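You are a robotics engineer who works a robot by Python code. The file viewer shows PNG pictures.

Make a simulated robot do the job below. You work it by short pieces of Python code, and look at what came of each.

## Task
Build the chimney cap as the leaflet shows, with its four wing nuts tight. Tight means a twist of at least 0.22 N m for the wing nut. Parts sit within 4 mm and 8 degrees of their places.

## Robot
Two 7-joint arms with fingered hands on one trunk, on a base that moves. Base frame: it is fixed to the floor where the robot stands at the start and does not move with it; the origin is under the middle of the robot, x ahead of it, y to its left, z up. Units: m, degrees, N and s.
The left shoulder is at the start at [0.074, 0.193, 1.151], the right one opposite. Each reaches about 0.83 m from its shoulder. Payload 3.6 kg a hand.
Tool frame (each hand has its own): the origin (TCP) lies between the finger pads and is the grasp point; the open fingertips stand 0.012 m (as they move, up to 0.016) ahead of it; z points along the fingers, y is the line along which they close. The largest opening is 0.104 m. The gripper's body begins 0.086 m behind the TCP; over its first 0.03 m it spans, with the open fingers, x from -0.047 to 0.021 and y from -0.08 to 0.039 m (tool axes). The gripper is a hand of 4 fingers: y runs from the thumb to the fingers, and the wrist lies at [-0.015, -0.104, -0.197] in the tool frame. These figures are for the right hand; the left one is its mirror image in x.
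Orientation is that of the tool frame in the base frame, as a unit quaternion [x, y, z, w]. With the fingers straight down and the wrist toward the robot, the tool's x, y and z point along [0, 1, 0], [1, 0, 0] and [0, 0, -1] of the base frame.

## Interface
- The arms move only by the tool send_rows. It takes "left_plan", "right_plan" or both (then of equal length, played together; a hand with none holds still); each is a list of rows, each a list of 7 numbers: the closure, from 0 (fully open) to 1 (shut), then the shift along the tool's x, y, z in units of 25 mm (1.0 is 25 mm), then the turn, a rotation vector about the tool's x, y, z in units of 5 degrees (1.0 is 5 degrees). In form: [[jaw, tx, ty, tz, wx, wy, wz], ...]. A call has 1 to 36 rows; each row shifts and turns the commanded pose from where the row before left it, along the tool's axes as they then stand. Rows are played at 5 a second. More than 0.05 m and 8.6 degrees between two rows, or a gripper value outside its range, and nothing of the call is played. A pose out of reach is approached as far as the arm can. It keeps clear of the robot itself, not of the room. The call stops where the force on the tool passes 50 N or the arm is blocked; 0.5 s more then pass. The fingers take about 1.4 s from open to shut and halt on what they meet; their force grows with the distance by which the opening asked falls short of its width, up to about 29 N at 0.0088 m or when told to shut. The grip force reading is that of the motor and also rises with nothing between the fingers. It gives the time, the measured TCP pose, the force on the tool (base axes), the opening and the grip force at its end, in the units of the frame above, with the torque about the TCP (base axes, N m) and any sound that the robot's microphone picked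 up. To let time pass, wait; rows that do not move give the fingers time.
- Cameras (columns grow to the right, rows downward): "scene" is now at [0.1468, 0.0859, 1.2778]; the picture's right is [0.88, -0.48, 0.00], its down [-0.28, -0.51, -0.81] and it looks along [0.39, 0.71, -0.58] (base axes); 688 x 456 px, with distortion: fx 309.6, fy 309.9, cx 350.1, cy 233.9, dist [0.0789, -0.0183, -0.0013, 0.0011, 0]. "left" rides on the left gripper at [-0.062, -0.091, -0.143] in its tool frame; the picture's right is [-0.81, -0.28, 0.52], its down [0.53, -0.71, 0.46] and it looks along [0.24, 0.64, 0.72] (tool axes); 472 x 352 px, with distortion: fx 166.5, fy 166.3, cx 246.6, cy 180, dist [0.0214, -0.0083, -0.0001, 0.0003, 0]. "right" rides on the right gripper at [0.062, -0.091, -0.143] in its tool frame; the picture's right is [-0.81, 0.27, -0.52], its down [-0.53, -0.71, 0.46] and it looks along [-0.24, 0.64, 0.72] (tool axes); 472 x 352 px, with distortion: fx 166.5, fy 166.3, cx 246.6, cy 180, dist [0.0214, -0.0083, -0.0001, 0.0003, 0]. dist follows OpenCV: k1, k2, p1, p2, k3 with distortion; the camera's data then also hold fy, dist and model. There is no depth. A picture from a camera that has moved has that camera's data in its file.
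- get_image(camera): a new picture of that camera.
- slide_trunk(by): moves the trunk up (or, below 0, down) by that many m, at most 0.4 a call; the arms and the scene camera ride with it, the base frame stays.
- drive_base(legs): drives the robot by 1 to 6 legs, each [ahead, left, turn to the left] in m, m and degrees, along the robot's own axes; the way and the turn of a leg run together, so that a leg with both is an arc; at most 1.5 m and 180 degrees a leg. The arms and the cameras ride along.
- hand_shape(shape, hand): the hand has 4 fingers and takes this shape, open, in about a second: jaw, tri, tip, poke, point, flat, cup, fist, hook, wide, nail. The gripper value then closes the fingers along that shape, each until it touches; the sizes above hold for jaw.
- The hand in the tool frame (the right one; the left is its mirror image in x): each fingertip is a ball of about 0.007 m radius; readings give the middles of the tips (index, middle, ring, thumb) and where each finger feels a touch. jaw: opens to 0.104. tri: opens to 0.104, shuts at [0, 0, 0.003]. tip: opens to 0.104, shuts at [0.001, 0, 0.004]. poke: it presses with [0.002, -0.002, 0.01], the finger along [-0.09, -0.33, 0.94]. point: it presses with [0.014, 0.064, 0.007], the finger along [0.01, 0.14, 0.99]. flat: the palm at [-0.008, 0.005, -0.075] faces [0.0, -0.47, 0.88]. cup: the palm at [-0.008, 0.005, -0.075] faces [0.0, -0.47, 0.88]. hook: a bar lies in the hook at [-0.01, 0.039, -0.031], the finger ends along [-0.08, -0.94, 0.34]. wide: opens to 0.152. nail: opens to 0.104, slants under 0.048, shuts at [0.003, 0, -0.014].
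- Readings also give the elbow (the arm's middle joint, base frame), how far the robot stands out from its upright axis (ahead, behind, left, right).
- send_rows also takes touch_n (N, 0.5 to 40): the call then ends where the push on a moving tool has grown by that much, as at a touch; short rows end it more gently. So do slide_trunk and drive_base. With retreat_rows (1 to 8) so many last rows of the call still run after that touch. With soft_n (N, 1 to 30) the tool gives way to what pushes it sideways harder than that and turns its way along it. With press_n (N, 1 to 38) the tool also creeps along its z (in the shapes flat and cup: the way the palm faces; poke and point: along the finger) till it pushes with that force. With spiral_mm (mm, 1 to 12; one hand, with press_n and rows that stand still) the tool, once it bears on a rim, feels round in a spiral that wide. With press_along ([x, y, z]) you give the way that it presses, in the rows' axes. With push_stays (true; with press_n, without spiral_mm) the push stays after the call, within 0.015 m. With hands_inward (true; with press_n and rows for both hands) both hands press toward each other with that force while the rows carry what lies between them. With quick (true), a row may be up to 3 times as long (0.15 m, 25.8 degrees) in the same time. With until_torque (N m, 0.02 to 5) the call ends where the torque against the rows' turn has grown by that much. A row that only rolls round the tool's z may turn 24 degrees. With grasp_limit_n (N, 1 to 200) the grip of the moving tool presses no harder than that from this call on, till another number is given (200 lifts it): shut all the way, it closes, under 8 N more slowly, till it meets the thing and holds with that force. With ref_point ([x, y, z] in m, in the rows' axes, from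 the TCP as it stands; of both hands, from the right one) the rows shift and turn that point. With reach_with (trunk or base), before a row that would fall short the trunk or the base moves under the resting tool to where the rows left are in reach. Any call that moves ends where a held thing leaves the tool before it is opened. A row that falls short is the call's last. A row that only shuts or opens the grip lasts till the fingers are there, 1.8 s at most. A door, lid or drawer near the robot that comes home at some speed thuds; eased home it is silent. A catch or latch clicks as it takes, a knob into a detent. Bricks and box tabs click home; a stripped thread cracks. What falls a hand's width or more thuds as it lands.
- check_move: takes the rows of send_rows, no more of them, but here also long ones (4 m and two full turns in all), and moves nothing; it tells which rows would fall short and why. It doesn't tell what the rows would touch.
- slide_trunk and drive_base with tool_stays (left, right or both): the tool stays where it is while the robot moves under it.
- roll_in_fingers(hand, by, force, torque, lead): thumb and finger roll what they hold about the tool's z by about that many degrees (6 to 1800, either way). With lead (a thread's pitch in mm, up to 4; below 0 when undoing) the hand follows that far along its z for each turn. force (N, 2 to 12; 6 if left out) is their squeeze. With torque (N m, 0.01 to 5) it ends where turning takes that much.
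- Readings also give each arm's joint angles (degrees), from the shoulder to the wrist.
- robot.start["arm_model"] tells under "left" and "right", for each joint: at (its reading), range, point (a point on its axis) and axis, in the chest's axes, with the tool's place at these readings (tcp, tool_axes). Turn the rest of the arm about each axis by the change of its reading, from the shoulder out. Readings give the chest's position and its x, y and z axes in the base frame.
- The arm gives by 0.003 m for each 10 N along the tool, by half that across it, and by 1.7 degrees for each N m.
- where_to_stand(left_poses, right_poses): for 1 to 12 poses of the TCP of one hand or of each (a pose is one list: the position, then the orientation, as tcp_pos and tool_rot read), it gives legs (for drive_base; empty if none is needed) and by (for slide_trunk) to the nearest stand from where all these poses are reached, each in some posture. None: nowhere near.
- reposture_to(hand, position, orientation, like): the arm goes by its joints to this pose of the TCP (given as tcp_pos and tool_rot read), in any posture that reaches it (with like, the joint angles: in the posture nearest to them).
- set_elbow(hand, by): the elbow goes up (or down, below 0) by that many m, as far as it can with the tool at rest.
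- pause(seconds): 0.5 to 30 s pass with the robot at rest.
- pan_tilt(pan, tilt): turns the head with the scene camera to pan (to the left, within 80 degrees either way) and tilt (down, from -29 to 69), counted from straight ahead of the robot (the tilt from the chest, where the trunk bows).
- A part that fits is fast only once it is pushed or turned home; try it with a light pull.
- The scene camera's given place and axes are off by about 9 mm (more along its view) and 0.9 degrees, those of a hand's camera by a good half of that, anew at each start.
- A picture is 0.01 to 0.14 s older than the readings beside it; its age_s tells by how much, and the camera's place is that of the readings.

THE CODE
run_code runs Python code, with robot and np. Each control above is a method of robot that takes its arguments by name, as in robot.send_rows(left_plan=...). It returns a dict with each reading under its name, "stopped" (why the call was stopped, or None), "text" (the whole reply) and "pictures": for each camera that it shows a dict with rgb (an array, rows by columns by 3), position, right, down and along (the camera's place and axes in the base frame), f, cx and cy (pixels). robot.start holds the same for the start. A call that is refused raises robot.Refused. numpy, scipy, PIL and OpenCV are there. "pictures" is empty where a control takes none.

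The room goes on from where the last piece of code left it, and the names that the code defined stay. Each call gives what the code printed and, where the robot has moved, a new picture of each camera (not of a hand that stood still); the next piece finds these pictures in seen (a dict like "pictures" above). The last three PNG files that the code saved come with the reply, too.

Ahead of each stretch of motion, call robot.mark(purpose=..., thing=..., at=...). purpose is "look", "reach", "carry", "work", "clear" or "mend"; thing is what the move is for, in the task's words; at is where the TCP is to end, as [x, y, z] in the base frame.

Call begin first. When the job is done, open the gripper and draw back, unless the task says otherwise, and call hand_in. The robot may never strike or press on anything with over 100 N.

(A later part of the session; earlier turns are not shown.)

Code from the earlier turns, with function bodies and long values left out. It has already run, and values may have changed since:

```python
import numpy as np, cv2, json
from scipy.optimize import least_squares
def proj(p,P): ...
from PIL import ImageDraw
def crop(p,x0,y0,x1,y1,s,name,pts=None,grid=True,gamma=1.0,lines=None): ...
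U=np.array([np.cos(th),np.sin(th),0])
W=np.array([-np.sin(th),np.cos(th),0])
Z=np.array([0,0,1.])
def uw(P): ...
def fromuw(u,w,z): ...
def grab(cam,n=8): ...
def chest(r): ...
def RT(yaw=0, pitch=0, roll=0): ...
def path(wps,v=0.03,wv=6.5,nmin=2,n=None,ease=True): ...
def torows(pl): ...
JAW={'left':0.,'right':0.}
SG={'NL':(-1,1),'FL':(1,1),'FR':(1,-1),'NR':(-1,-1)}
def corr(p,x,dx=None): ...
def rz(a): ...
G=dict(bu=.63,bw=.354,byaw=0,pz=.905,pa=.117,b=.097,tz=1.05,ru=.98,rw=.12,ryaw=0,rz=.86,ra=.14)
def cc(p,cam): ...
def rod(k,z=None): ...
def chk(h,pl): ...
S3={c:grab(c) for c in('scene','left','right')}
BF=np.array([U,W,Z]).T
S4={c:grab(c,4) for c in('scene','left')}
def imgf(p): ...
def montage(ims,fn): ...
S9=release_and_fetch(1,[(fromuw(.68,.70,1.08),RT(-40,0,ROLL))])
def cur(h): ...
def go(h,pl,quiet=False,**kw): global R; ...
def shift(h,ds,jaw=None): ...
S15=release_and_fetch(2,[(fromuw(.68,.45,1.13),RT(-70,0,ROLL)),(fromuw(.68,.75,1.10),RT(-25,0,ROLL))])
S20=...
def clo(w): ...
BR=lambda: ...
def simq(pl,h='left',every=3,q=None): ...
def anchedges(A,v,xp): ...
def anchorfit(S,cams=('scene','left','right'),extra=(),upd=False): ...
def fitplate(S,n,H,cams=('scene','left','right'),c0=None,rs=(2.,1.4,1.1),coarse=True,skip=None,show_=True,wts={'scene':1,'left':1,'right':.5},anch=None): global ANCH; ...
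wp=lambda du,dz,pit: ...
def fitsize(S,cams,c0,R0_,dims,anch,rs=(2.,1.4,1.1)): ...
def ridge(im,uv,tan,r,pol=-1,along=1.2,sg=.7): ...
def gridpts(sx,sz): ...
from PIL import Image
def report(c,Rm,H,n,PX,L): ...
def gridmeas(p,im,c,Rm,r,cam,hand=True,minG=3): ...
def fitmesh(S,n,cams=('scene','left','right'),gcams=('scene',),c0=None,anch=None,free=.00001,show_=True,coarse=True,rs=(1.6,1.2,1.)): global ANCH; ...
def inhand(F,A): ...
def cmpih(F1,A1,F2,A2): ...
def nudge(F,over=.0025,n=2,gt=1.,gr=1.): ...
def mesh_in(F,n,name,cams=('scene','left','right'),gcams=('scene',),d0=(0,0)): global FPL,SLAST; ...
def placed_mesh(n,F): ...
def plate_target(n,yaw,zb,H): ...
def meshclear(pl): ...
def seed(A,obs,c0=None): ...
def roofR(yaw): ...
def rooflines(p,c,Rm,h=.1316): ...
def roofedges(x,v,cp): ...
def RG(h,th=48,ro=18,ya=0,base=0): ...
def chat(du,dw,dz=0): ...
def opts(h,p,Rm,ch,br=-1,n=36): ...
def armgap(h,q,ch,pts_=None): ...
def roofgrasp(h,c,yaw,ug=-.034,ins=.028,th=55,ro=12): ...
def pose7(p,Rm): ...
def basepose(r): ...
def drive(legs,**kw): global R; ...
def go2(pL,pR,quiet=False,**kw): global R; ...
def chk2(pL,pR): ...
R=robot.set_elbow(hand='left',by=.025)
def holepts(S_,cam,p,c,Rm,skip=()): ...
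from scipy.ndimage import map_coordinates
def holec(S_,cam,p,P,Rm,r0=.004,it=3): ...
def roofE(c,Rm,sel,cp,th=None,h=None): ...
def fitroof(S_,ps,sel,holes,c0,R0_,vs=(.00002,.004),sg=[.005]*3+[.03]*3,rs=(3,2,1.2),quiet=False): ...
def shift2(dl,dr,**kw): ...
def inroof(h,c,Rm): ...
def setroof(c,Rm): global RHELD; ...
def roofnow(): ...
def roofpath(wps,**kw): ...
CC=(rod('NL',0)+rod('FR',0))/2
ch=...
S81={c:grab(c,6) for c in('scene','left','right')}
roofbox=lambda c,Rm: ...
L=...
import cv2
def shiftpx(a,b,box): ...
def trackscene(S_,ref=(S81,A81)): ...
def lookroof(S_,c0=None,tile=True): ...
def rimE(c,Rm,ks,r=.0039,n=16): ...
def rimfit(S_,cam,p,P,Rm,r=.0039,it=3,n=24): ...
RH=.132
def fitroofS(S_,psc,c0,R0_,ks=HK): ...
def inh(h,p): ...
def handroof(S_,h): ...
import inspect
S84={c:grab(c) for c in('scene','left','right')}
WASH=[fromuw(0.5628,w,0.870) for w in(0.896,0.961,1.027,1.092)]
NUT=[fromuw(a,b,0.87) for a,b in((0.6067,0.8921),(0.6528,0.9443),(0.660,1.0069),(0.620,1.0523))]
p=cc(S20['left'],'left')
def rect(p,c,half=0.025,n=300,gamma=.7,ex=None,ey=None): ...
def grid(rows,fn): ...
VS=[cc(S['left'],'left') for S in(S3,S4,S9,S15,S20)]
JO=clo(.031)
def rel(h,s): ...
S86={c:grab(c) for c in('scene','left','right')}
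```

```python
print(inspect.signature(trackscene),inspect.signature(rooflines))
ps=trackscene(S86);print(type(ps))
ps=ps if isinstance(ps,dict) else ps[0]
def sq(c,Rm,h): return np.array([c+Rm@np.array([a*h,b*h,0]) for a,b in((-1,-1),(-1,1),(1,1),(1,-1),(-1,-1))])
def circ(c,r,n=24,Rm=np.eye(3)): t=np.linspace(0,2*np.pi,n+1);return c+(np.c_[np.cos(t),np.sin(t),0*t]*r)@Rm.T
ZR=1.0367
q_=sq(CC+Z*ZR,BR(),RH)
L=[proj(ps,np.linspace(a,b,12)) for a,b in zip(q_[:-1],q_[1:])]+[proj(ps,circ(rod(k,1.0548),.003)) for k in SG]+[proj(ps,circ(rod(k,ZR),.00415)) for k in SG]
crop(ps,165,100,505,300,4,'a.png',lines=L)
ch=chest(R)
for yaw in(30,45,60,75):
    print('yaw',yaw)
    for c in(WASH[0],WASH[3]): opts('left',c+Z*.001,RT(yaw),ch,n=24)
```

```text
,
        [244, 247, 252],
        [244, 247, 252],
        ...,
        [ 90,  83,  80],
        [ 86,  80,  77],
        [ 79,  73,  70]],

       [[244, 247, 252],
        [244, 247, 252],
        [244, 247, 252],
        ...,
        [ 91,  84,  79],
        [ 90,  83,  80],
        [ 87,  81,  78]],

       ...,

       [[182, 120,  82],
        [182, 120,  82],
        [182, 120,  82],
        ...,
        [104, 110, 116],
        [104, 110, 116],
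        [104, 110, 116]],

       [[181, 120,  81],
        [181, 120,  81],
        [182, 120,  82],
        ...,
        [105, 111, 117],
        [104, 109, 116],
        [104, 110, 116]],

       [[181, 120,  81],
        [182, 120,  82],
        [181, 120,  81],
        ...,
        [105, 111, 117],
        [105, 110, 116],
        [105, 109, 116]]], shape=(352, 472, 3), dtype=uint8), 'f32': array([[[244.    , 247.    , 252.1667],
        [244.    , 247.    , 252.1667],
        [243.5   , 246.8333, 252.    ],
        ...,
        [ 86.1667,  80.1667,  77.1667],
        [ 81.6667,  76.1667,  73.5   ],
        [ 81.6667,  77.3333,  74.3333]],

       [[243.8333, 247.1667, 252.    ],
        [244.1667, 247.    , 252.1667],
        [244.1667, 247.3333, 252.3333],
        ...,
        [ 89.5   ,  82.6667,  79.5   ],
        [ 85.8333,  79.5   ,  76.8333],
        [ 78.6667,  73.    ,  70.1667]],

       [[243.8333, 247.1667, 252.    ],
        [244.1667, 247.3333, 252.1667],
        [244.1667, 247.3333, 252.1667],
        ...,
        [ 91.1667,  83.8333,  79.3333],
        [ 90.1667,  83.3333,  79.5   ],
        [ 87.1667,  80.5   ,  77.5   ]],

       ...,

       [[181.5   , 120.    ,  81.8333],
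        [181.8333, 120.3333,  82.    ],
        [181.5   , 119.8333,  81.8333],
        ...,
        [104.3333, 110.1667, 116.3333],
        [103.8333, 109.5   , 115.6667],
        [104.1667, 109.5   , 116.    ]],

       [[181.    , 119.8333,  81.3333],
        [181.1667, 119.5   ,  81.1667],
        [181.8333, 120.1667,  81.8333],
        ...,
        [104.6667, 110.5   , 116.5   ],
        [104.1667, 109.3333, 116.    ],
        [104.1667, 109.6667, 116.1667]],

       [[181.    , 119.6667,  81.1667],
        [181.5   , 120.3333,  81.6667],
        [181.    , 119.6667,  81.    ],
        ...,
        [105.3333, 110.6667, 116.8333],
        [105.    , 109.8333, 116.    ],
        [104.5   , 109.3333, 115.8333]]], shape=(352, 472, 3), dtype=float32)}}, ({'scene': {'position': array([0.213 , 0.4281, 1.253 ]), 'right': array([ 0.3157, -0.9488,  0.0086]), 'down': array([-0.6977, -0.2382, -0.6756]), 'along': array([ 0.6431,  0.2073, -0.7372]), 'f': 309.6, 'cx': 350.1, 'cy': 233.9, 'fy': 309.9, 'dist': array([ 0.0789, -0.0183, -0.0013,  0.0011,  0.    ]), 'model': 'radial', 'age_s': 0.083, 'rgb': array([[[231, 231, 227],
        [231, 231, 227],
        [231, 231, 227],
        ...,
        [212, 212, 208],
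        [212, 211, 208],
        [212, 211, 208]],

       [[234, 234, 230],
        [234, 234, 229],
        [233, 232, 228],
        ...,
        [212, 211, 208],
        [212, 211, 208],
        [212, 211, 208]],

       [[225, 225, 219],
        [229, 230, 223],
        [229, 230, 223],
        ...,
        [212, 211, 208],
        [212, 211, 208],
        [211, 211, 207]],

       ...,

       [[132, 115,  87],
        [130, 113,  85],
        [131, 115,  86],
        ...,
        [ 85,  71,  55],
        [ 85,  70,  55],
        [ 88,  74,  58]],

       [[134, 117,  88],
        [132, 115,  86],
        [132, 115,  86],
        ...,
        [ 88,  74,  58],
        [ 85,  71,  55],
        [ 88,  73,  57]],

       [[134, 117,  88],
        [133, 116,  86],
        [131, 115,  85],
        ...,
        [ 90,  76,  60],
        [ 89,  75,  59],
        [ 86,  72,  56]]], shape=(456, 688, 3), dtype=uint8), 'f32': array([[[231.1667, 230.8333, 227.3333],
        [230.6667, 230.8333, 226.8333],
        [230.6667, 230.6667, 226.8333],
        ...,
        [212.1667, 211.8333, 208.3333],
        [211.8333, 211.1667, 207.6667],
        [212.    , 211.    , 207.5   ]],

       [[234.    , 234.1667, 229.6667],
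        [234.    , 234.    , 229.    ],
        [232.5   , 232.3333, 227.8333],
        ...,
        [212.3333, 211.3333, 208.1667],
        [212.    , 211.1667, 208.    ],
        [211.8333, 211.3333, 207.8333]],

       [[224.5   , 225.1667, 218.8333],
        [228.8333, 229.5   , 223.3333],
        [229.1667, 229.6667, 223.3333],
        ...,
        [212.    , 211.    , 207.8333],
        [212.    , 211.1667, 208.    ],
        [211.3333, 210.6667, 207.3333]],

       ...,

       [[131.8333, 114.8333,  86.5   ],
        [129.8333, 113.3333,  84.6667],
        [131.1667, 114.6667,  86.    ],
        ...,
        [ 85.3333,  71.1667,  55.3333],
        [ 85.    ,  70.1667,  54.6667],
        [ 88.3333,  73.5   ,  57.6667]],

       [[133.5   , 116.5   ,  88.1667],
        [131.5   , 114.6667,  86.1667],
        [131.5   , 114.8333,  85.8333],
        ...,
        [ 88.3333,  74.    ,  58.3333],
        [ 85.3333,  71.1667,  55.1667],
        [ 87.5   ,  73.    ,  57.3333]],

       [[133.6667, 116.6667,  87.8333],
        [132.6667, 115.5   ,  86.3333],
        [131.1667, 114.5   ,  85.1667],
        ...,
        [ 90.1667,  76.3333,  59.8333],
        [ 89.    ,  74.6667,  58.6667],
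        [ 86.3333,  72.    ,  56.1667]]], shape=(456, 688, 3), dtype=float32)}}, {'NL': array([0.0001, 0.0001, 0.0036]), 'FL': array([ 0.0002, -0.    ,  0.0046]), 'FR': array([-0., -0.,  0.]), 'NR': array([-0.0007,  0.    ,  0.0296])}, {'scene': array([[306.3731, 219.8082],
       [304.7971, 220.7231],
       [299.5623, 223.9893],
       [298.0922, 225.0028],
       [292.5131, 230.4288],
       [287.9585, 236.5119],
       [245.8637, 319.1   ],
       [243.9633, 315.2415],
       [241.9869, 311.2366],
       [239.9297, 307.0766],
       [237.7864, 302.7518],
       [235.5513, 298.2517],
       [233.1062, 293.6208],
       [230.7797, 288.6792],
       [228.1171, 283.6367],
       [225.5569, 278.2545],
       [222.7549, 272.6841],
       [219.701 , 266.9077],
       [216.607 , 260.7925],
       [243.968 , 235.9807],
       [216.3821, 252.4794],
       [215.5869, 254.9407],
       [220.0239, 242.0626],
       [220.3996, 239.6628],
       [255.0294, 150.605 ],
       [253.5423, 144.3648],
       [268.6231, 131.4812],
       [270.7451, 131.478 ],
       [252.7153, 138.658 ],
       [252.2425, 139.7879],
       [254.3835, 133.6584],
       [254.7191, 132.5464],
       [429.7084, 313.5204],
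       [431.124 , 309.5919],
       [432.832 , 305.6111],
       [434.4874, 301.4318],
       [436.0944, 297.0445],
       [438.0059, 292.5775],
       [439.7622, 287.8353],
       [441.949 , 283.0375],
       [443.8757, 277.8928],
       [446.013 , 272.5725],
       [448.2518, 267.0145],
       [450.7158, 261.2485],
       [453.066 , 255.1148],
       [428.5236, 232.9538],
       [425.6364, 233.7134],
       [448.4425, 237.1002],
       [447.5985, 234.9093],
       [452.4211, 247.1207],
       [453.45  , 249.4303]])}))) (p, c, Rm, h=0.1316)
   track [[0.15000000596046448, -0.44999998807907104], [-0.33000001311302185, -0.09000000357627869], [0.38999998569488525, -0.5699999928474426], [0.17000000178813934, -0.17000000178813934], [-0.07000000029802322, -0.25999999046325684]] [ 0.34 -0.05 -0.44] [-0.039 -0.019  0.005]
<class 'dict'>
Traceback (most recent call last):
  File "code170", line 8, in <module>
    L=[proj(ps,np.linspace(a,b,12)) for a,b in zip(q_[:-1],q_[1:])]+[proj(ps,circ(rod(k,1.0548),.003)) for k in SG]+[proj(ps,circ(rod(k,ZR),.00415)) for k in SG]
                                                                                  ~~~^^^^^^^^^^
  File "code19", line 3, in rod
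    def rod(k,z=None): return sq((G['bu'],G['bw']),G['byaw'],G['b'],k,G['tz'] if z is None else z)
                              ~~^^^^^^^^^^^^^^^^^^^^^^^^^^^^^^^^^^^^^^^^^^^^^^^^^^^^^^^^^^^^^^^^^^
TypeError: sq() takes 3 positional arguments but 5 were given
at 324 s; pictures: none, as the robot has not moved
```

```python
import linecache,re,types
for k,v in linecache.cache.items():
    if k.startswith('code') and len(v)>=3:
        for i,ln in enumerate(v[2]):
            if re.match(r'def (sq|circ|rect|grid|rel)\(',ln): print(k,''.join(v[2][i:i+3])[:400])
users={}
def names(co):
    s=set(co.co_names)
    for c in co.co_consts:
        if isinstance(c,types.CodeType): s|=names(c)
    return s
for n,f in list(globals().items()):
    if isinstance(f,types.FunctionType) and f.__code__.co_filename.startswith('code'):
        for x in('sq','circ','rect','grid','rel','VS','L','WASH','NUT','ZR','ps'):
            if x in names(f.__code__): users.setdefault(x,[]).append(n)
print(users);print(SG,G)
```

```text
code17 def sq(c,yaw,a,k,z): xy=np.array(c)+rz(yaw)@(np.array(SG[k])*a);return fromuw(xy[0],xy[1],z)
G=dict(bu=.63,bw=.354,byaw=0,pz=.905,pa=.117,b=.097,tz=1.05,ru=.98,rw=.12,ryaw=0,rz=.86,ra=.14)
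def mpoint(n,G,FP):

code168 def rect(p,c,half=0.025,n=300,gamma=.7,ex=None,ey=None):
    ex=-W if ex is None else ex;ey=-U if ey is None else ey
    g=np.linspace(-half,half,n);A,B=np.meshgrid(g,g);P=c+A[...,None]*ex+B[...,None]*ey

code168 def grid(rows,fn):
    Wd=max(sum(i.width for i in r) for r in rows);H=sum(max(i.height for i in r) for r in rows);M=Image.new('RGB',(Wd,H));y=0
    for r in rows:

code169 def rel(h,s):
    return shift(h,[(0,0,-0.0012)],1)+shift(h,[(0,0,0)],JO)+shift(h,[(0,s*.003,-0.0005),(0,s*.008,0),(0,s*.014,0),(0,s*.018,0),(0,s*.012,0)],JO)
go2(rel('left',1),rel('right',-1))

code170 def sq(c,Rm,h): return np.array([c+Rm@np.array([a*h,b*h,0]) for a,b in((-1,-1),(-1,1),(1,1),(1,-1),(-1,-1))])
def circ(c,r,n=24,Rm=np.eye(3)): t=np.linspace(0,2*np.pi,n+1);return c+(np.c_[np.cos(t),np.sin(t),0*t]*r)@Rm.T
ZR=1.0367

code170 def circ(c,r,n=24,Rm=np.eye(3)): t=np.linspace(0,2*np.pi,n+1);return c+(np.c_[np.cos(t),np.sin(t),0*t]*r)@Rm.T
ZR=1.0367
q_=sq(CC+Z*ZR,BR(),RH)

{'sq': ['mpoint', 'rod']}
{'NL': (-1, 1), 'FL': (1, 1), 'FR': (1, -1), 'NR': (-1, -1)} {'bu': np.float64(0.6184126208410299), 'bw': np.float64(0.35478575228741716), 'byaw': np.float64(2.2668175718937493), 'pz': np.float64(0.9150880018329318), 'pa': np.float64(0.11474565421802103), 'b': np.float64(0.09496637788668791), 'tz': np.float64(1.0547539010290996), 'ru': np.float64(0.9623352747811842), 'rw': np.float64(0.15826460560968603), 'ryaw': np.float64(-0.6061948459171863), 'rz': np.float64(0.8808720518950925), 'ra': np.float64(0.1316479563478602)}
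at 324 s; pictures: none, as the robot has not moved
```

```python
square=sq
def sq(c,yaw,a,k,z): xy=np.array(c)+rz(yaw)@(np.array(SG[k])*a);return fromuw(xy[0],xy[1],z)
print({k:uw(rod(k)) for k in SG})
q_=square(CC+Z*ZR,BR(),RH)
L=[proj(ps,np.linspace(a,b,12)) for a,b in zip(q_[:-1],q_[1:])]+[proj(ps,circ(rod(k,1.0548),.003)) for k in SG]+[proj(ps,circ(rod(k,ZR),.00415)) for k in SG]
crop(ps,165,100,505,300,4,'a.png',lines=L)
ch=chest(R)
for yaw in(30,55,75):
    print('yaw',yaw)
    for c in(WASH[0],WASH[3]): opts('left',c+Z*.001,RT(yaw),ch,n=18)
for yaw in(-30,-60,-90):
    print('yaw',yaw)
    for k in SG: print(k,end=' ');opts('left',rod(k,1.06),RT(yaw),ch,n=12)
```

```text
{'NL': array([0.5198, 0.4459, 1.0548]), 'FL': array([0.7095, 0.4534, 1.0548]), 'FR': array([0.7171, 0.2636, 1.0548]), 'NR': array([0.5273, 0.2561, 1.0548])}
yaw 30
left wrist [0.465 0.857 1.068]
     [-19.  70.  45. 103.  56. -58.  36.] elbow [0.18 0.83 1.08]
     [ 158.   28.  133.  103.  -62.  -33. -124.] elbow [0.45 0.69 1.3 ]
     [ 145.   19.  125.  103.  -59.  -47. -112.] elbow [0.49 0.64 1.26]
     [ 131.   11.  115.  103.  -54.  -61. -101.] elbow [0.52 0.61 1.21]
     [117.   6. 104. 103. -46. -74. -90.] elbow [0.53 0.58 1.13]
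     [102.   4.  92. 103. -37. -84. -77.] elbow [0.52 0.57 1.06]
left wrist [0.465 1.053 1.068]
     [ 53.  76. -13.  38.  86. -52. -21.] elbow [0.29 0.83 1.09]
     [ 70.  82. -49.  38. 105. -45. -22.] elbow [0.29 0.83 1.12]
     [ 116.   83. -114.   38.  127.  -39.  -26.] elbow [0.29 0.83 1.14]
     [ 131.   55.  135.   38. -103.  -46.  -70.] elbow [0.39 0.79 1.17]
     [123.  51. 123.  38. -84. -53. -71.] elbow [0.4  0.78 1.15]
     [114.  48. 110.  38. -66. -59. -69.] elbow [0.41 0.77 1.13]
     [105.  47.  98.  38. -49. -65. -65.] elbow [0.41 0.77 1.1 ]
     [ 96.  47.  86.  38. -32. -69. -59.] elbow [0.41 0.77 1.08]
     [ 87.  48.  73.  38. -16. -72. -53.] elbow [0.39 0.77 1.06]
     [ 78.  50.  61.  38.   1. -73. -46.] elbow [0.37 0.78 1.05]
     [ 70.  54.  49.  38.  18. -72. -39.] elbow [0.35 0.79 1.04]
     [ 62.  58.  36.  38.  34. -69. -32.] elbow [0.33 0.8  1.04]
     [ 56.  64.  22.  38.  51. -64. -27.] elbow [0.31 0.81 1.05]
     [ 52.  70.   7.  38.  68. -58. -23.] elbow [0.3  0.82 1.07]
     [-64.  97.  66.  38. 127. -39. -26.] elbow [0.29 0.83 1.14]
yaw 55
left wrist [0.491 0.819 1.068]
     [ -1.  69.  31. 107.  40. -76.  64.] elbow [0.2  0.82 1.06]
     [-44.  81.  60. 107.  47. -65.  77.] elbow [0.21 0.84 1.13]
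     [ 160.   26.  139.  107.  -24.  -17. -138.] elbow [0.45 0.68 1.32]
     [ 148.   15.  130.  107.  -47.  -27. -102.] elbow [0.49 0.62 1.28]
     [136.   6. 120. 107. -53. -40. -82.] elbow [0.52 0.58 1.23]
     [122.  -0. 108. 107. -51. -53. -68.] elbow [0.54 0.55 1.16]
     [106.  -3.  95. 107. -47. -65. -55.] elbow [0.53 0.53 1.08]
     [ 136.   99. -120.  107.   47.  -65.   77.] elbow [0.21 0.84 1.13]
left wrist [0.491 1.015 1.068]
     [ 41.  71.   7.  52.  51. -58.  21.] elbow [0.28 0.82 1.07]
     [ 43.  80. -13.  52.  66. -50.  27.] elbow [0.27 0.83 1.1 ]
     [ 97.  86. -86.  52.  81. -42.  31.] elbow [0.28 0.83 1.14]
     [ 141.   49.  137.   52. -120.  -25.  -43.] elbow [0.41 0.77 1.2 ]
     [132.  44. 126.  52. -97. -33. -49.] elbow [0.44 0.75 1.18]
     [122.  39. 114.  52. -80. -42. -49.] elbow [0.45 0.74 1.15]
     [112.  37. 102.  52. -64. -51. -45.] elbow [0.46 0.73 1.12]
     [101.  36.  90.  52. -50. -59. -39.] elbow [0.45 0.73 1.08]
     [ 91.  37.  78.  52. -36. -65. -32.] elbow [0.44 0.73 1.05]
     [ 46.  63.  20.  52.  37. -64.  14.] elbow [0.29 0.81 1.04]
     [-21. 100.  15.  52.  99. -32.  31.] elbow [0.29 0.83 1.17]
yaw 75
left wrist [0.521 0.799 1.068]
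     [ 17.  69.  15. 105.  34. -92.  81.] elbow [0.23 0.82 1.04]
     [ -2.  84.  21. 105.  44. -82.  94.] elbow [0.24 0.84 1.12]
     [160.  25. 144. 105.  52. -12. 164.] elbow [0.45 0.67 1.32]
     [150.  13. 135. 105. -40.  -9. -91.] elbow [0.49 0.61 1.29]
     [138.   3. 123. 105. -65. -23. -54.] elbow [0.52 0.56 1.24]
     [124.  -4. 110. 105. -65. -37. -40.] elbow [0.54 0.53 1.17]
     [109.  -7.  96. 105. -61. -52. -29.] elbow [0.53 0.51 1.1 ]
     [ 21.  99. -16. 105.  53. -69. 105.] elbow [0.26 0.83 1.19]
left wrist [0.521 0.995 1.068]
     [ 50.  69.   1.  53.  35. -68.  45.] elbow [0.3  0.81 1.06]
     [ 55.  77. -22.  53.  49. -61.  53.] elbow [0.29 0.83 1.09]
     [ 94.  83. -78.  53.  64. -54.  59.] elbow [0.29 0.83 1.13]
     [ 133.   41.  129.   53. -127.  -24.   -7.] elbow [0.45 0.74 1.19]
     [ 124.   36.  117.   53. -103.  -33.  -15.] elbow [0.46 0.73 1.16]
     [114.  33. 104.  53. -84. -42. -16.] elbow [0.47 0.72 1.13]
     [104.  32.  92.  53. -68. -51. -13.] elbow [0.47 0.71 1.09]
     [ 94.  33.  79.  53. -54. -59.  -7.] elbow [0.45 0.71 1.05]
yaw -30
NL left wrist [0.437 0.511 1.257]
FL left wrist [0.627 0.518 1.257]
     [103.  41. -48. 104.  68. -89.  23.] elbow [0.47 0.71 1.1 ]
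     [133.  49. -90. 104.  85. -65.  29.] elbow [0.45 0.74 1.21]
     [ 164.   41. -131.  104.  104.  -41.   27.] elbow [0.42 0.71 1.32]
FR left wrist [0.634 0.329 1.257]
     [ 100.    4.  -42.   90.   41. -102.   27.] elbow [0.53 0.52 1.07]
     [116.  15. -67.  90.  62. -84.  40.] elbow [0.53 0.58 1.15]
     [137.  19. -95.  90.  81. -64.  48.] elbow [0.52 0.59 1.25]
     [ 157.   12. -123.   90.  102.  -42.   47.] elbow [0.48 0.56 1.33]
NR left wrist [0.445 0.321 1.257]
     [ 113.   13.  -62.  128.   63. -107.   72.] elbow [0.53 0.57 1.13]
     [139.  21. -85. 128.  75. -81.  82.] elbow [0.51 0.6  1.26]
     [ 166.   17. -109.  128.   85.  -54.   87.] elbow [0.44 0.59 1.37]
yaw -60
NL left wrist [0.481 0.543 1.257]
     [ 95.  57. -36. 137.  94. -86.  16.] elbow [0.41 0.77 1.1 ]
     [ 150.   68. -100.  137.  105.  -58.   11.] elbow [0.35 0.8  1.22]
FL left wrist [0.671 0.551 1.257]
     [  93.   26.  -23.   92.   70. -105.  -16.] elbow [0.49 0.65 1.05]
     [108.  42. -54.  92.  90. -83. -12.] elbow [0.47 0.71 1.12]
     [136.  48. -96.  92. 112. -61. -17.] elbow [0.45 0.73 1.22]
     [ 162.   39. -135.   92.  143.  -43.  -34.] elbow [0.43 0.7  1.31]
FR left wrist [0.678 0.361 1.257]
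     [  93.   -8.  -20.   82.   39. -108.  -15.] elbow [0.51 0.47 1.04]
     [103.   8. -43.  82.  63. -92.  -2.] elbow [0.53 0.54 1.09]
     [119.  18. -70.  82.  85. -72.   3.] elbow [0.53 0.59 1.16]
     [ 139.   20. -100.   82.  108.  -52.    1.] elbow [0.51 0.6  1.25]
     [ 157.   12. -129.   82.  143.  -36.  -16.] elbow [0.48 0.56 1.33]
NR left wrist [0.488 0.354 1.257]
     [  94.    8.  -43.  125.   63. -109.   31.] elbow [0.52 0.55 1.04]
     [116.  23. -65. 125.  77. -83.  40.] elbow [0.52 0.62 1.15]
     [144.  28. -93. 125.  88. -56.  44.] elbow [0.49 0.64 1.27]
yaw -90
NL left wrist [0.535 0.55  1.257]
     [ 98.  55. -42. 125. 111. -87. -18.] elbow [0.42 0.77 1.1 ]
     [ 146.   64. -100.  125.  126.  -63.  -32.] elbow [0.38 0.79 1.22]
FL left wrist [0.725 0.557 1.257]
     [  99.   23.  -27.   75.   83. -110.  -46.] elbow [0.51 0.63 1.08]
     [113.  36. -58.  75. 106. -92. -48.] elbow [0.49 0.69 1.14]
     [135.  40. -96.  75. 131. -75. -57.] elbow [0.48 0.7  1.22]
     [ 154.   33. -133.   75.  160.  -64.  -73.] elbow [0.46 0.67 1.3 ]
FR left wrist [0.732 0.368 1.257]
     [ 101.   -9.  -17.   64.   53. -110.  -44.] elbow [0.52 0.47 1.08]
     [108.   4. -43.  64.  80. -95. -37.] elbow [0.54 0.53 1.11]
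     [121.  13. -71.  64. 105. -79. -38.] elbow [0.54 0.56 1.17]
     [ 136.   14. -101.   64.  133.  -65.  -46.] elbow [0.52 0.57 1.24]
NR left wrist [0.542 0.36  1.257]
     [ 96.  11. -43. 115.  82. -99.   1.] elbow [0.52 0.56 1.05]
     [117.  25. -67. 115.  97. -73.   1.] elbow [0.52 0.63 1.15]
     [144.  28. -98. 115. 116. -48.  -7.] elbow [0.49 0.64 1.27]
     [ 169.   19. -126.  115.  154.  -29.  -36.] elbow [0.43 0.6  1.37]
at 324 s; pictures: a.png
```

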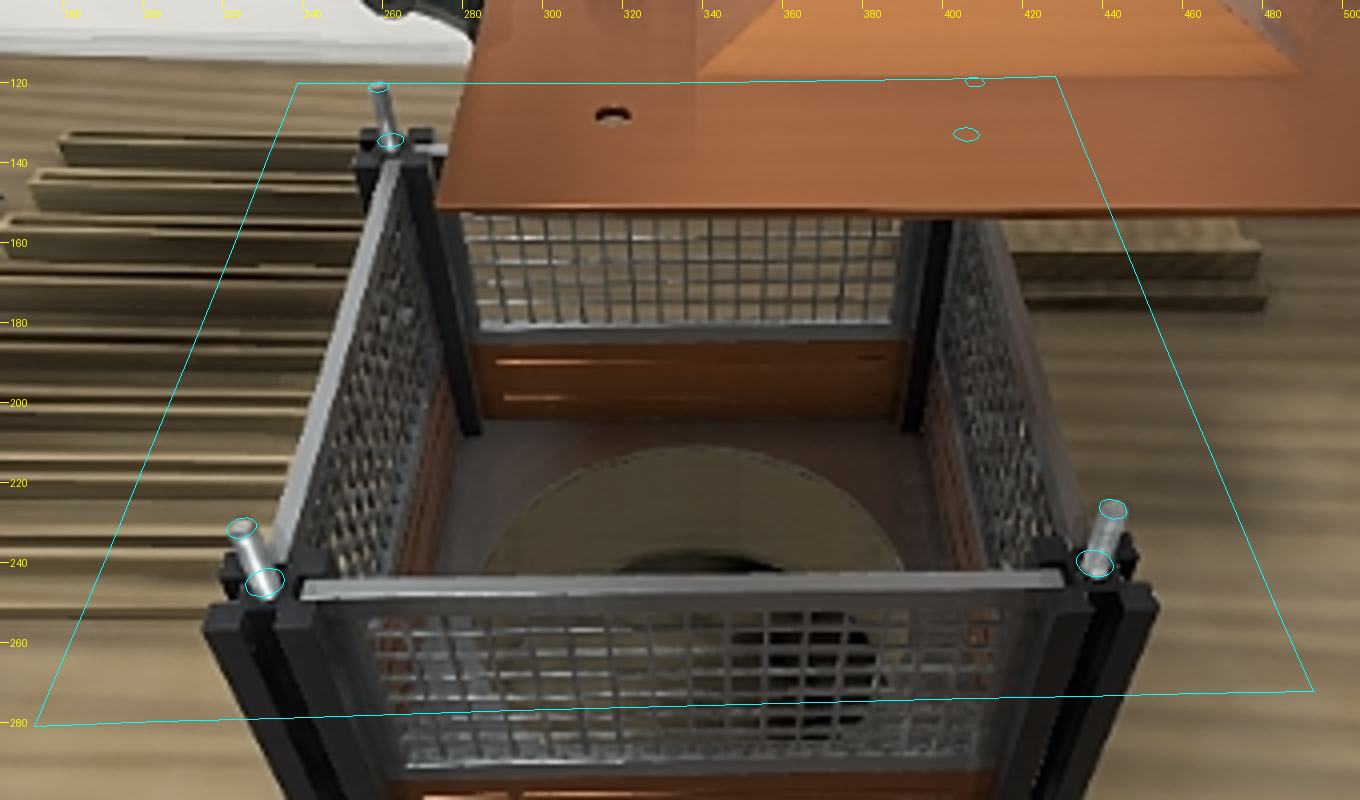

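```python
import io,contextlib
def scn(S,quiet=True):
    b=io.StringIO()
    with contextlib.redirect_stdout(b): p=dict(trackscene(S))
    if not quiet: print(b.getvalue().strip()[-60:])
    p['rgb']=S['scene']['rgb'];p['f32']=S['scene']['f32'];return p
ps=scn(S86,False)
L=[proj(ps,np.linspace(a,b,12)) for a,b in zip(q_[:-1],q_[1:])]+[proj(ps,circ(rod(k,1.0548),.003)) for k in SG]+[proj(ps,circ(rod(k,ZR),.00415)) for k in SG]
crop(ps,165,100,505,300,4,'a.png',lines=L)
gc=np.array([0,-0.001,0.0035])
JW=clo(.036)
Rw=RT(35)
pl=path([cur('left'),(fromuw(0.595,0.57,1.04),RG('left',60,7),JW),(fromuw(0.58,0.78,0.99),RT(52,-8),JW),(WASH[0]+Z*0.035-Rw@gc,Rw,JW)],v=0.035)
print(len(pl));chk('left',pl);simq(pl)
# where the pictures put the washers, seen from the scene camera and the left camera
pl_=cc(S86['left'],'left');crop(pl_,120,0,240,80,8,'b.png',pts=proj(pl_,np.array(WASH+NUT)))
```

```text
999999046325684]] [ 0.34 -0.05 -0.44] [-0.039 -0.019  0.005]
15
   CHECK: every row is in reach
0 [0.59 0.53 1.04] [ 149.   62. -104.  122.  100.  -92.  150.] [0.38 0.79 1.23] 0.0 0.232
3 [0.59 0.62 1.04] [ 151.   71. -107.  119.   91.  -99.  127.] [0.34 0.81 1.21] 0.0 0.265
6 [0.59 0.72 1.01] [ 151.   82. -110.  118.   76.  -98.   97.] [0.29 0.83 1.18] 0.0 0.294
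9 [0.58 0.81 0.98] [ 149.   95. -112.  116.   62.  -87.   70.] [0.24 0.84 1.15] 0.0 0.321
12 [0.57 0.88 0.92] [ 146.  105. -117.  108.   58.  -65.   48.] [0.19 0.83 1.12] 0.0 0.321
13 [0.56 0.9  0.91] [ 145.  106. -118.  106.   58.  -60.   44.] [0.18 0.83 1.12] 0.0 0.321
at 324 s; pictures: scene, a.png, b.png
```

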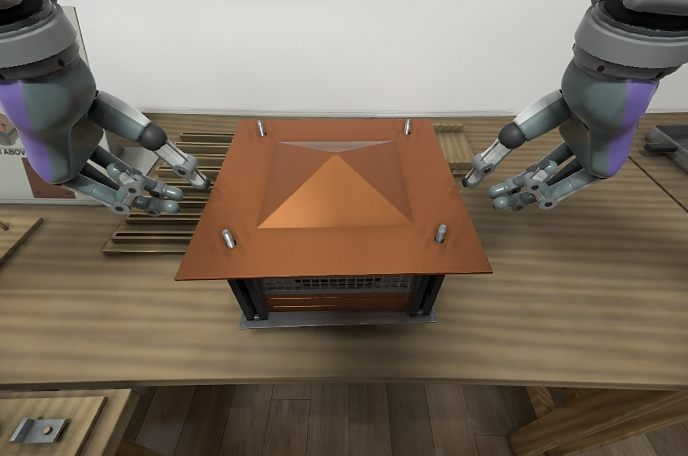

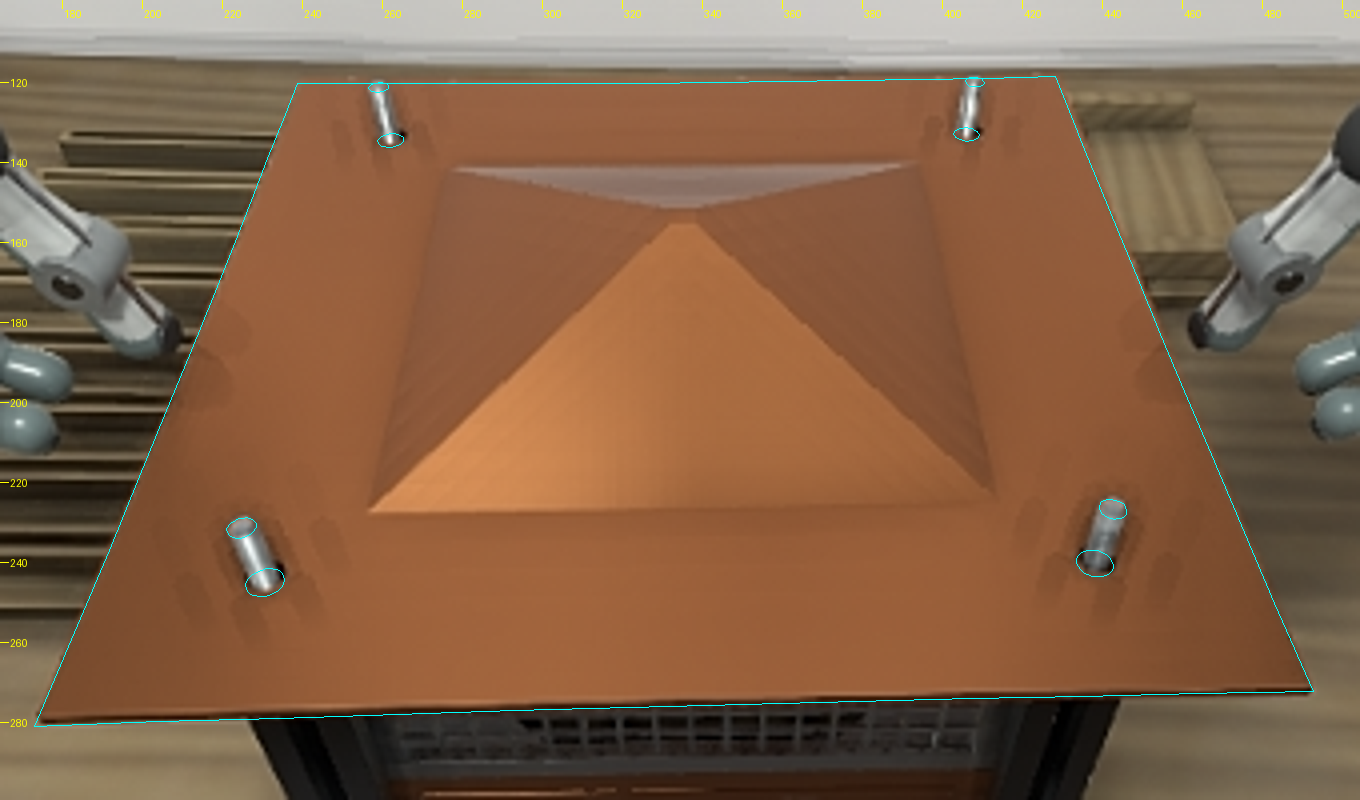

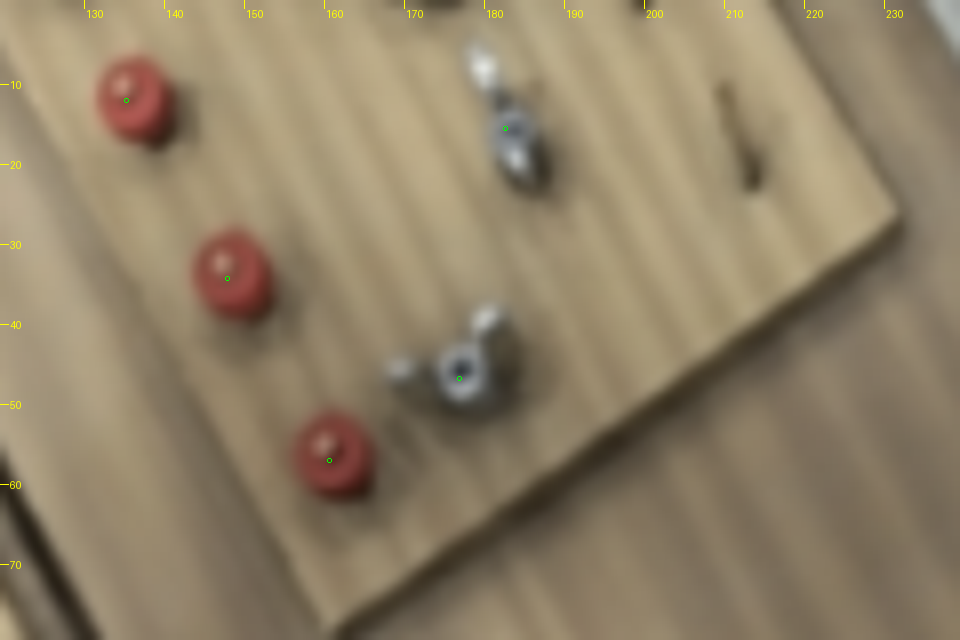

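```python
Rw=RT(65)
pl=path([cur('left'),(fromuw(0.595,0.57,1.04),RG('left',60,7),JW),(fromuw(0.575,0.79,0.985),RT(72,-8),JW),(WASH[0]+Z*0.035-Rw@gc,Rw,JW)],v=0.036)
pr=path([cur('right'),(fromuw(0.57,0.075,1.03),RG('right',45,8),JO)],n=len(pl)-1)
chk('left',pl);chk('right',pr)
robot.mark(purpose='reach',thing='red washer',at=[float(x) for x in pl[-1][0]])
go2(pl,pr)
S87={c:grab(c) for c in('scene','left','right')}
p=cc(S87['left'],'left');uv=proj(p,WASH[0]);crop(p,uv[0]-60,uv[1]-50,uv[0]+60,uv[1]+50,8,'a.png',lines=[proj(p,circ(WASH[0],.011)),proj(p,circ(WASH[0]-Z*.004,.011))],pts=proj(p,np.array(NUT)),gamma=.8)
```

```text
CHECK: every row is in reach
   CHECK: every row is in reach
t=326.9 stop=None left uw=[0.5629 0.8973 0.9094] F(uwz)=[ 1.   0.6 -1. ] T=[-0.03  0.01 -0.05] w=0.0353 ff=0.1 q=[135.1, 97.4, -111.8, 107.8, 49.0, -77.9, 82.7]
t=326.9 stop=None right uw=[0.5697 0.0753 1.0309] F(uwz)=[ 0.9 -0.1  0.6] T=[-0.01 -0.03  0.01] w=0.0333 ff=0.1 q=[132.9, 78.6, -86.4, 121.9, 101.1, -91.8, 133.2]
   left arm gap 261 elbows [0.22 0.84 1.13] [ 0.3  -0.16  1.17]
at 327 s; pictures: scene, right, left, a.png
```

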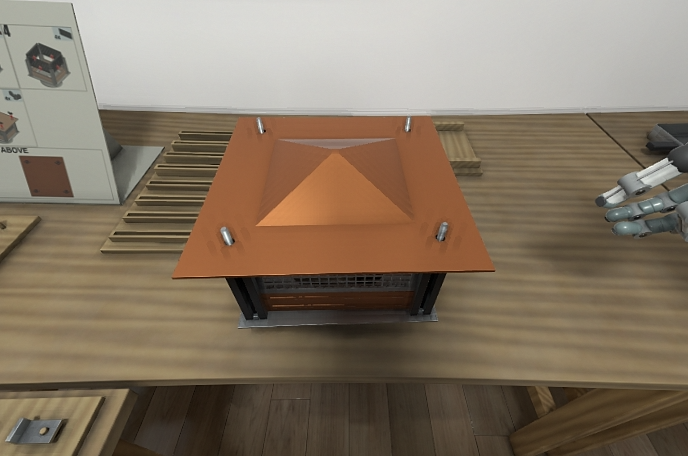

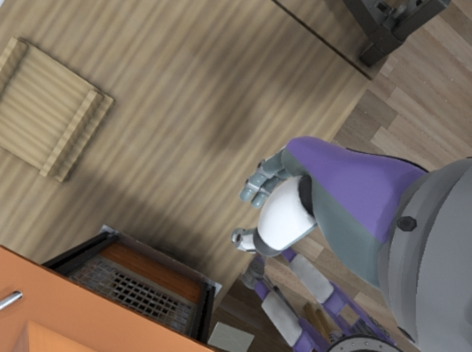

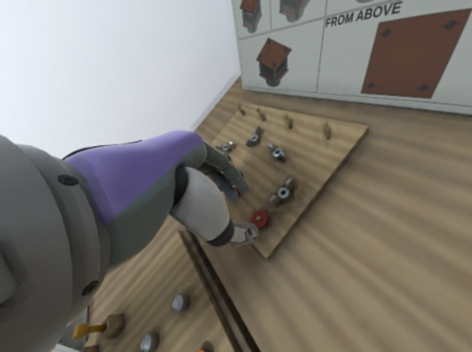

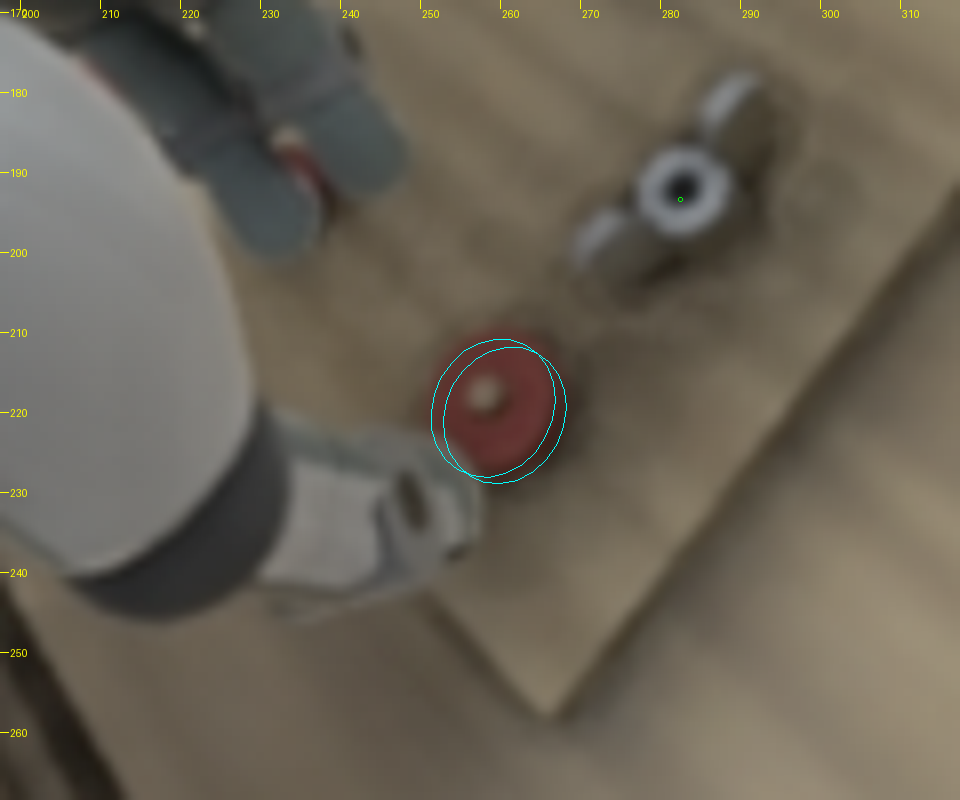

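```python
from scipy.ndimage import gaussian_filter
from scipy.spatial import ConvexHull
def redness(p):
    a=imgf(p);return (a[...,0]-a[...,1])/(a[...,0]+a[...,1]+10)
def hullrad(p,c,r,t,c2,dirs,Rm=np.eye(3)):
    uv=np.vstack([proj(p,circ(c,r,48,Rm)[:-1]),proj(p,circ(c-Rm[:,2]*t,r,48,Rm)[:-1])])-c2
    H=ConvexHull(uv).equations;den=dirs@H[:,:2].T
    return np.where(den>1e-6,-H[:,2]/np.maximum(den,1e-6),1e9).min(1)
def redcontour(p,c,r=.011,t=.004,n=40):
    c2=proj(p,c-Z*t/2);th=np.arange(n)*2*np.pi/n;dirs=np.c_[np.cos(th),np.sin(th)];r0=hullrad(p,c,r,t,c2,dirs)
    a=imgf(p);G_=a[...,0]-1.17*a[...,1];out=np.full(n,np.nan)
    for i in range(n):
        s=r0[i]+np.arange(-3.5,4.01,.1);xy=c2+s[:,None]*dirs[i]
        if xy[:,0].max()>a.shape[1]-2 or xy[:,1].max()>a.shape[0]-2 or xy.min()<1: continue
        v=map_coordinates(redness(p),[xy[:,1],xy[:,0]],order=1);hi=v[:12].max();lo=v[-10:].mean()
        if hi<.2 or lo>.15 or lo<0.02: continue
        k=np.where(v>(hi+lo)/2)[0].max();out[i]=s[k]+.05
    return c2,dirs,out
VW={'S3':cc(S3['left'],'left'),'S86':cc(S86['left'],'left'),'S87':cc(S87['left'],'left'),'S81':cc(S81['left'],'left'),'S84':cc(S84['left'],'left')}
for k,p in VW.items(): print(k,uw(p['position']).round(3))
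obs=[(k,j,)+redcontour(p,WASH[j]) for k,p in VW.items() for j in range(4)]
obs=[o for o in obs if np.isfinite(o[4]).sum()>14];print([(o[0],o[1],int(np.isfinite(o[4]).sum())) for o in obs])
ks=list(VW)
def f(x):
    res=[]
    for k,j,c2,dirs,m in obs:
        p=corr(VW[k],x[12+6*ks.index(k):][:6]);c=fromuw(x[4+2*j],x[5+2*j],x[0]);ok=np.isfinite(m)
        res.append((hullrad(p,c,x[1],x[2],c2,dirs)+x[3]-m)[ok]/.3)
    res.append(x[12:]/np.tile([.0007]*3+[.003]*3,len(ks)));res.append([x[3]/.4]);return np.concatenate(res)
x0=np.r_[.87,.011,.004,0,np.ravel([uw(c)[:2] for c in WASH]),np.zeros(6*len(ks))]
s=least_squares(f,x0,x_scale=np.r_[[.001]*3,.3,[.001]*(8+6*len(ks))],loss='soft_l1');sd=np.sqrt(np.diag(np.linalg.inv(s.jac.T@s.jac)))
print(s.x[:12],sd[:12],np.std(s.fun));print(s.x[12:].reshape(-1,6)*1000)
ims=[]
for k in('S3','S86','S87'):
    p=corr(VW[k],s.x[12+6*ks.index(k):][:6]);c=fromuw(s.x[4],s.x[5],s.x[0]);uv=proj(p,c)
    ims.append(crop(p,uv[0]-20,uv[1]-20,uv[0]+20,uv[1]+20,12,'a.png',gamma=.6,lines=[proj(p,circ(c,s.x[1])),proj(p,circ(c-Z*s.x[2],s.x[1]))]))
montage(ims,'a.png')
p=VW['S87'];crop(p,255,0,472,110,6,'b.png')
```

```text
S3 [0.609 0.717 1.099]
S86 [0.637 0.523 1.217]
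S87 [0.583 0.782 1.053]
S81 [0.726 0.388 1.285]
S84 [0.635 0.472 1.241]
[('S3', 0, 33), ('S3', 1, 24), ('S3', 2, 22), ('S3', 3, 23), ('S86', 0, 38), ('S86', 1, 37), ('S86', 2, 40), ('S87', 0, 34), ('S81', 0, 36), ('S81', 1, 40), ('S81', 2, 40), ('S81', 3, 29), ('S84', 0, 40), ('S84', 1, 40), ('S84', 2, 19)]
[ 0.873   0.0109  0.0052 -0.1109  0.5636  0.8955  0.564   0.96    0.5642  1.0245  0.5642  1.0892] [0.0015 0.0002 0.0002 0.0608 0.0007 0.0013 0.0008 0.0015 0.0009 0.0018 0.001  0.002 ] 0.7688508987033528
[[ 0.1424 -0.4804 -0.1766  4.004  -0.8893  2.0114]
 [ 0.0672  0.1838  0.0332  0.3249 -0.007  -2.6224]
 [-0.1386  0.1098  0.3389 -0.2647 -0.5585  0.2128]
 [-0.1126 -0.1975 -0.1859  0.923  -0.7308 -0.297 ]
 [-0.0666 -0.1671 -0.0568 -1.3084  0.8856  0.1434]]
at 327 s; pictures: a.png, b.png
```

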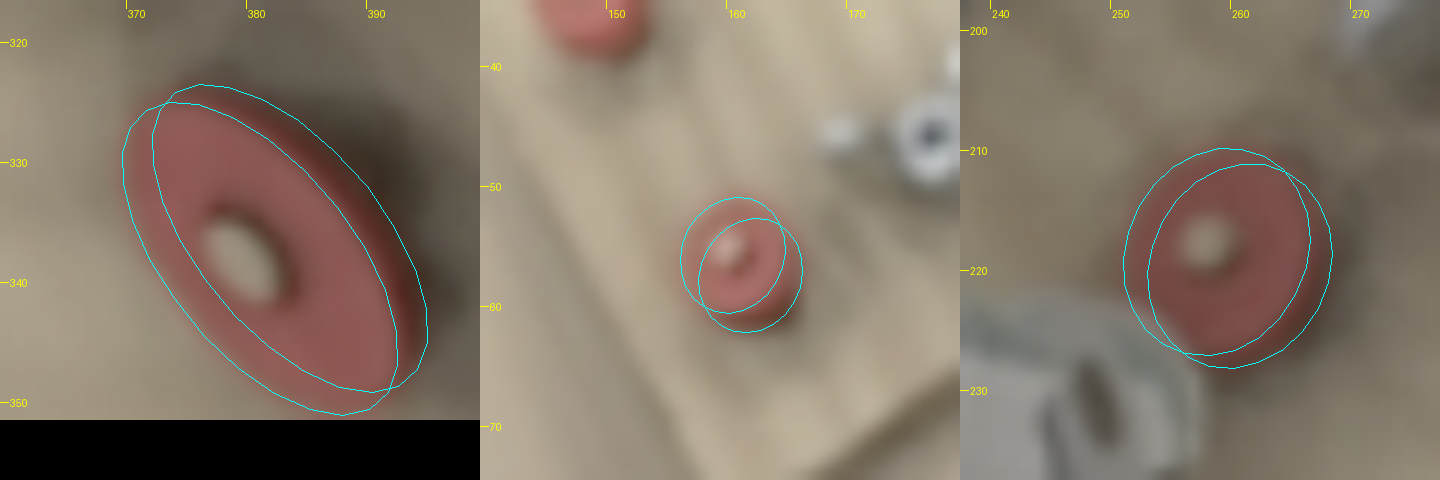

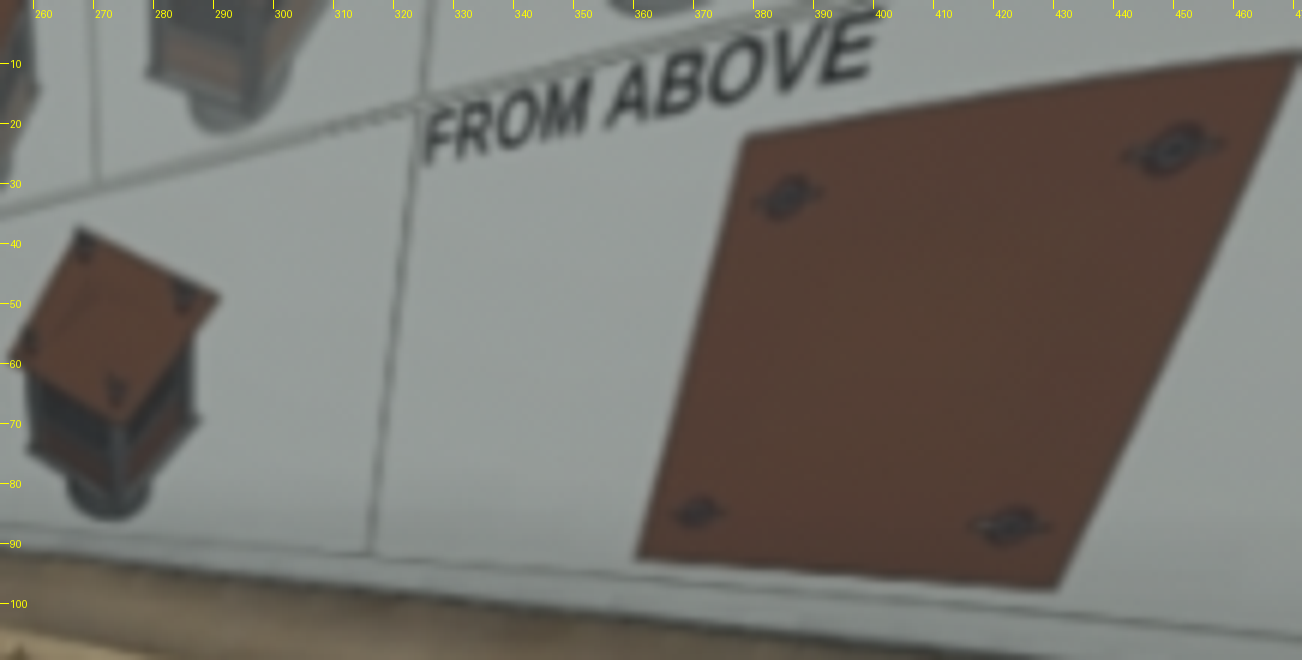

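```python
WR,WT=.011,.005
def fitred(p,c0,Rm=np.eye(3),dil=-.11):
    c=c0.copy()
    for it in range(2):
        c2,dirs,m=redcontour(p,c,WR,WT);ok=np.isfinite(m)
        s=least_squares(lambda x:(hullrad(p,c+BF@np.r_[x,0]*1e-3,WR,WT,c2,dirs,Rm)+dil-m)[ok]/.3,[0,0],loss='soft_l1');c=c+BF@np.r_[s.x,0]*1e-3
    return c,int(ok.sum()),float(s.fun.std()*.3)
ZW=0.872
c,n_,e_=fitred(VW['S87'],fromuw(.5636,.8955,ZW));print(uw(c),n_,e_)
tgt=c-Z*WT/2+Z*.0003-Rw@gc
robot.mark(purpose='reach',thing='red washer',at=[float(x) for x in tgt])
pl=path([cur('left'),(tgt,Rw,clo(.031))],n=4)
rows=torows(pl)+[[1,0,0,0,0,0,0]]
go('left',rows,grasp_limit_n=8)
print(R['left_fingertips'])
S88={'left':grab('left')};p=cc(S88['left'],'left');uv=proj(p,c);crop(p,uv[0]-45,uv[1]-40,uv[0]+45,uv[1]+40,10,'a.png',lines=[proj(p,circ(c,WR)),proj(p,circ(c-Z*WT,WR))],gamma=.7)
```

```text
[0.5638 0.8959 0.872 ] 34 0.14283044840301598
t=329.6 stop=None left uw=[0.5653 0.8975 0.8754] F(uwz)=[1.1 0.1 0.7] T=[0. 0. 0.] w=0.014 ff=3.7 q=[131.1, 95.7, -115.0, 106.1, 46.7, -71.9, 87.1]
    left_touch: [[-0.0052, 0.005, 0.0042], [0.0056, 0.0073, 0.0049], -, [0.0006, -0.0133, 0.0031]]
[[-0.0086, 0.0087, 0.0038], [0.0094, 0.013, 0.0034], [0.0253, -0.0076, -0.0549], [0.0, -0.0191, 0.0024]]
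at 330 s; pictures: scene, left, a.png
```

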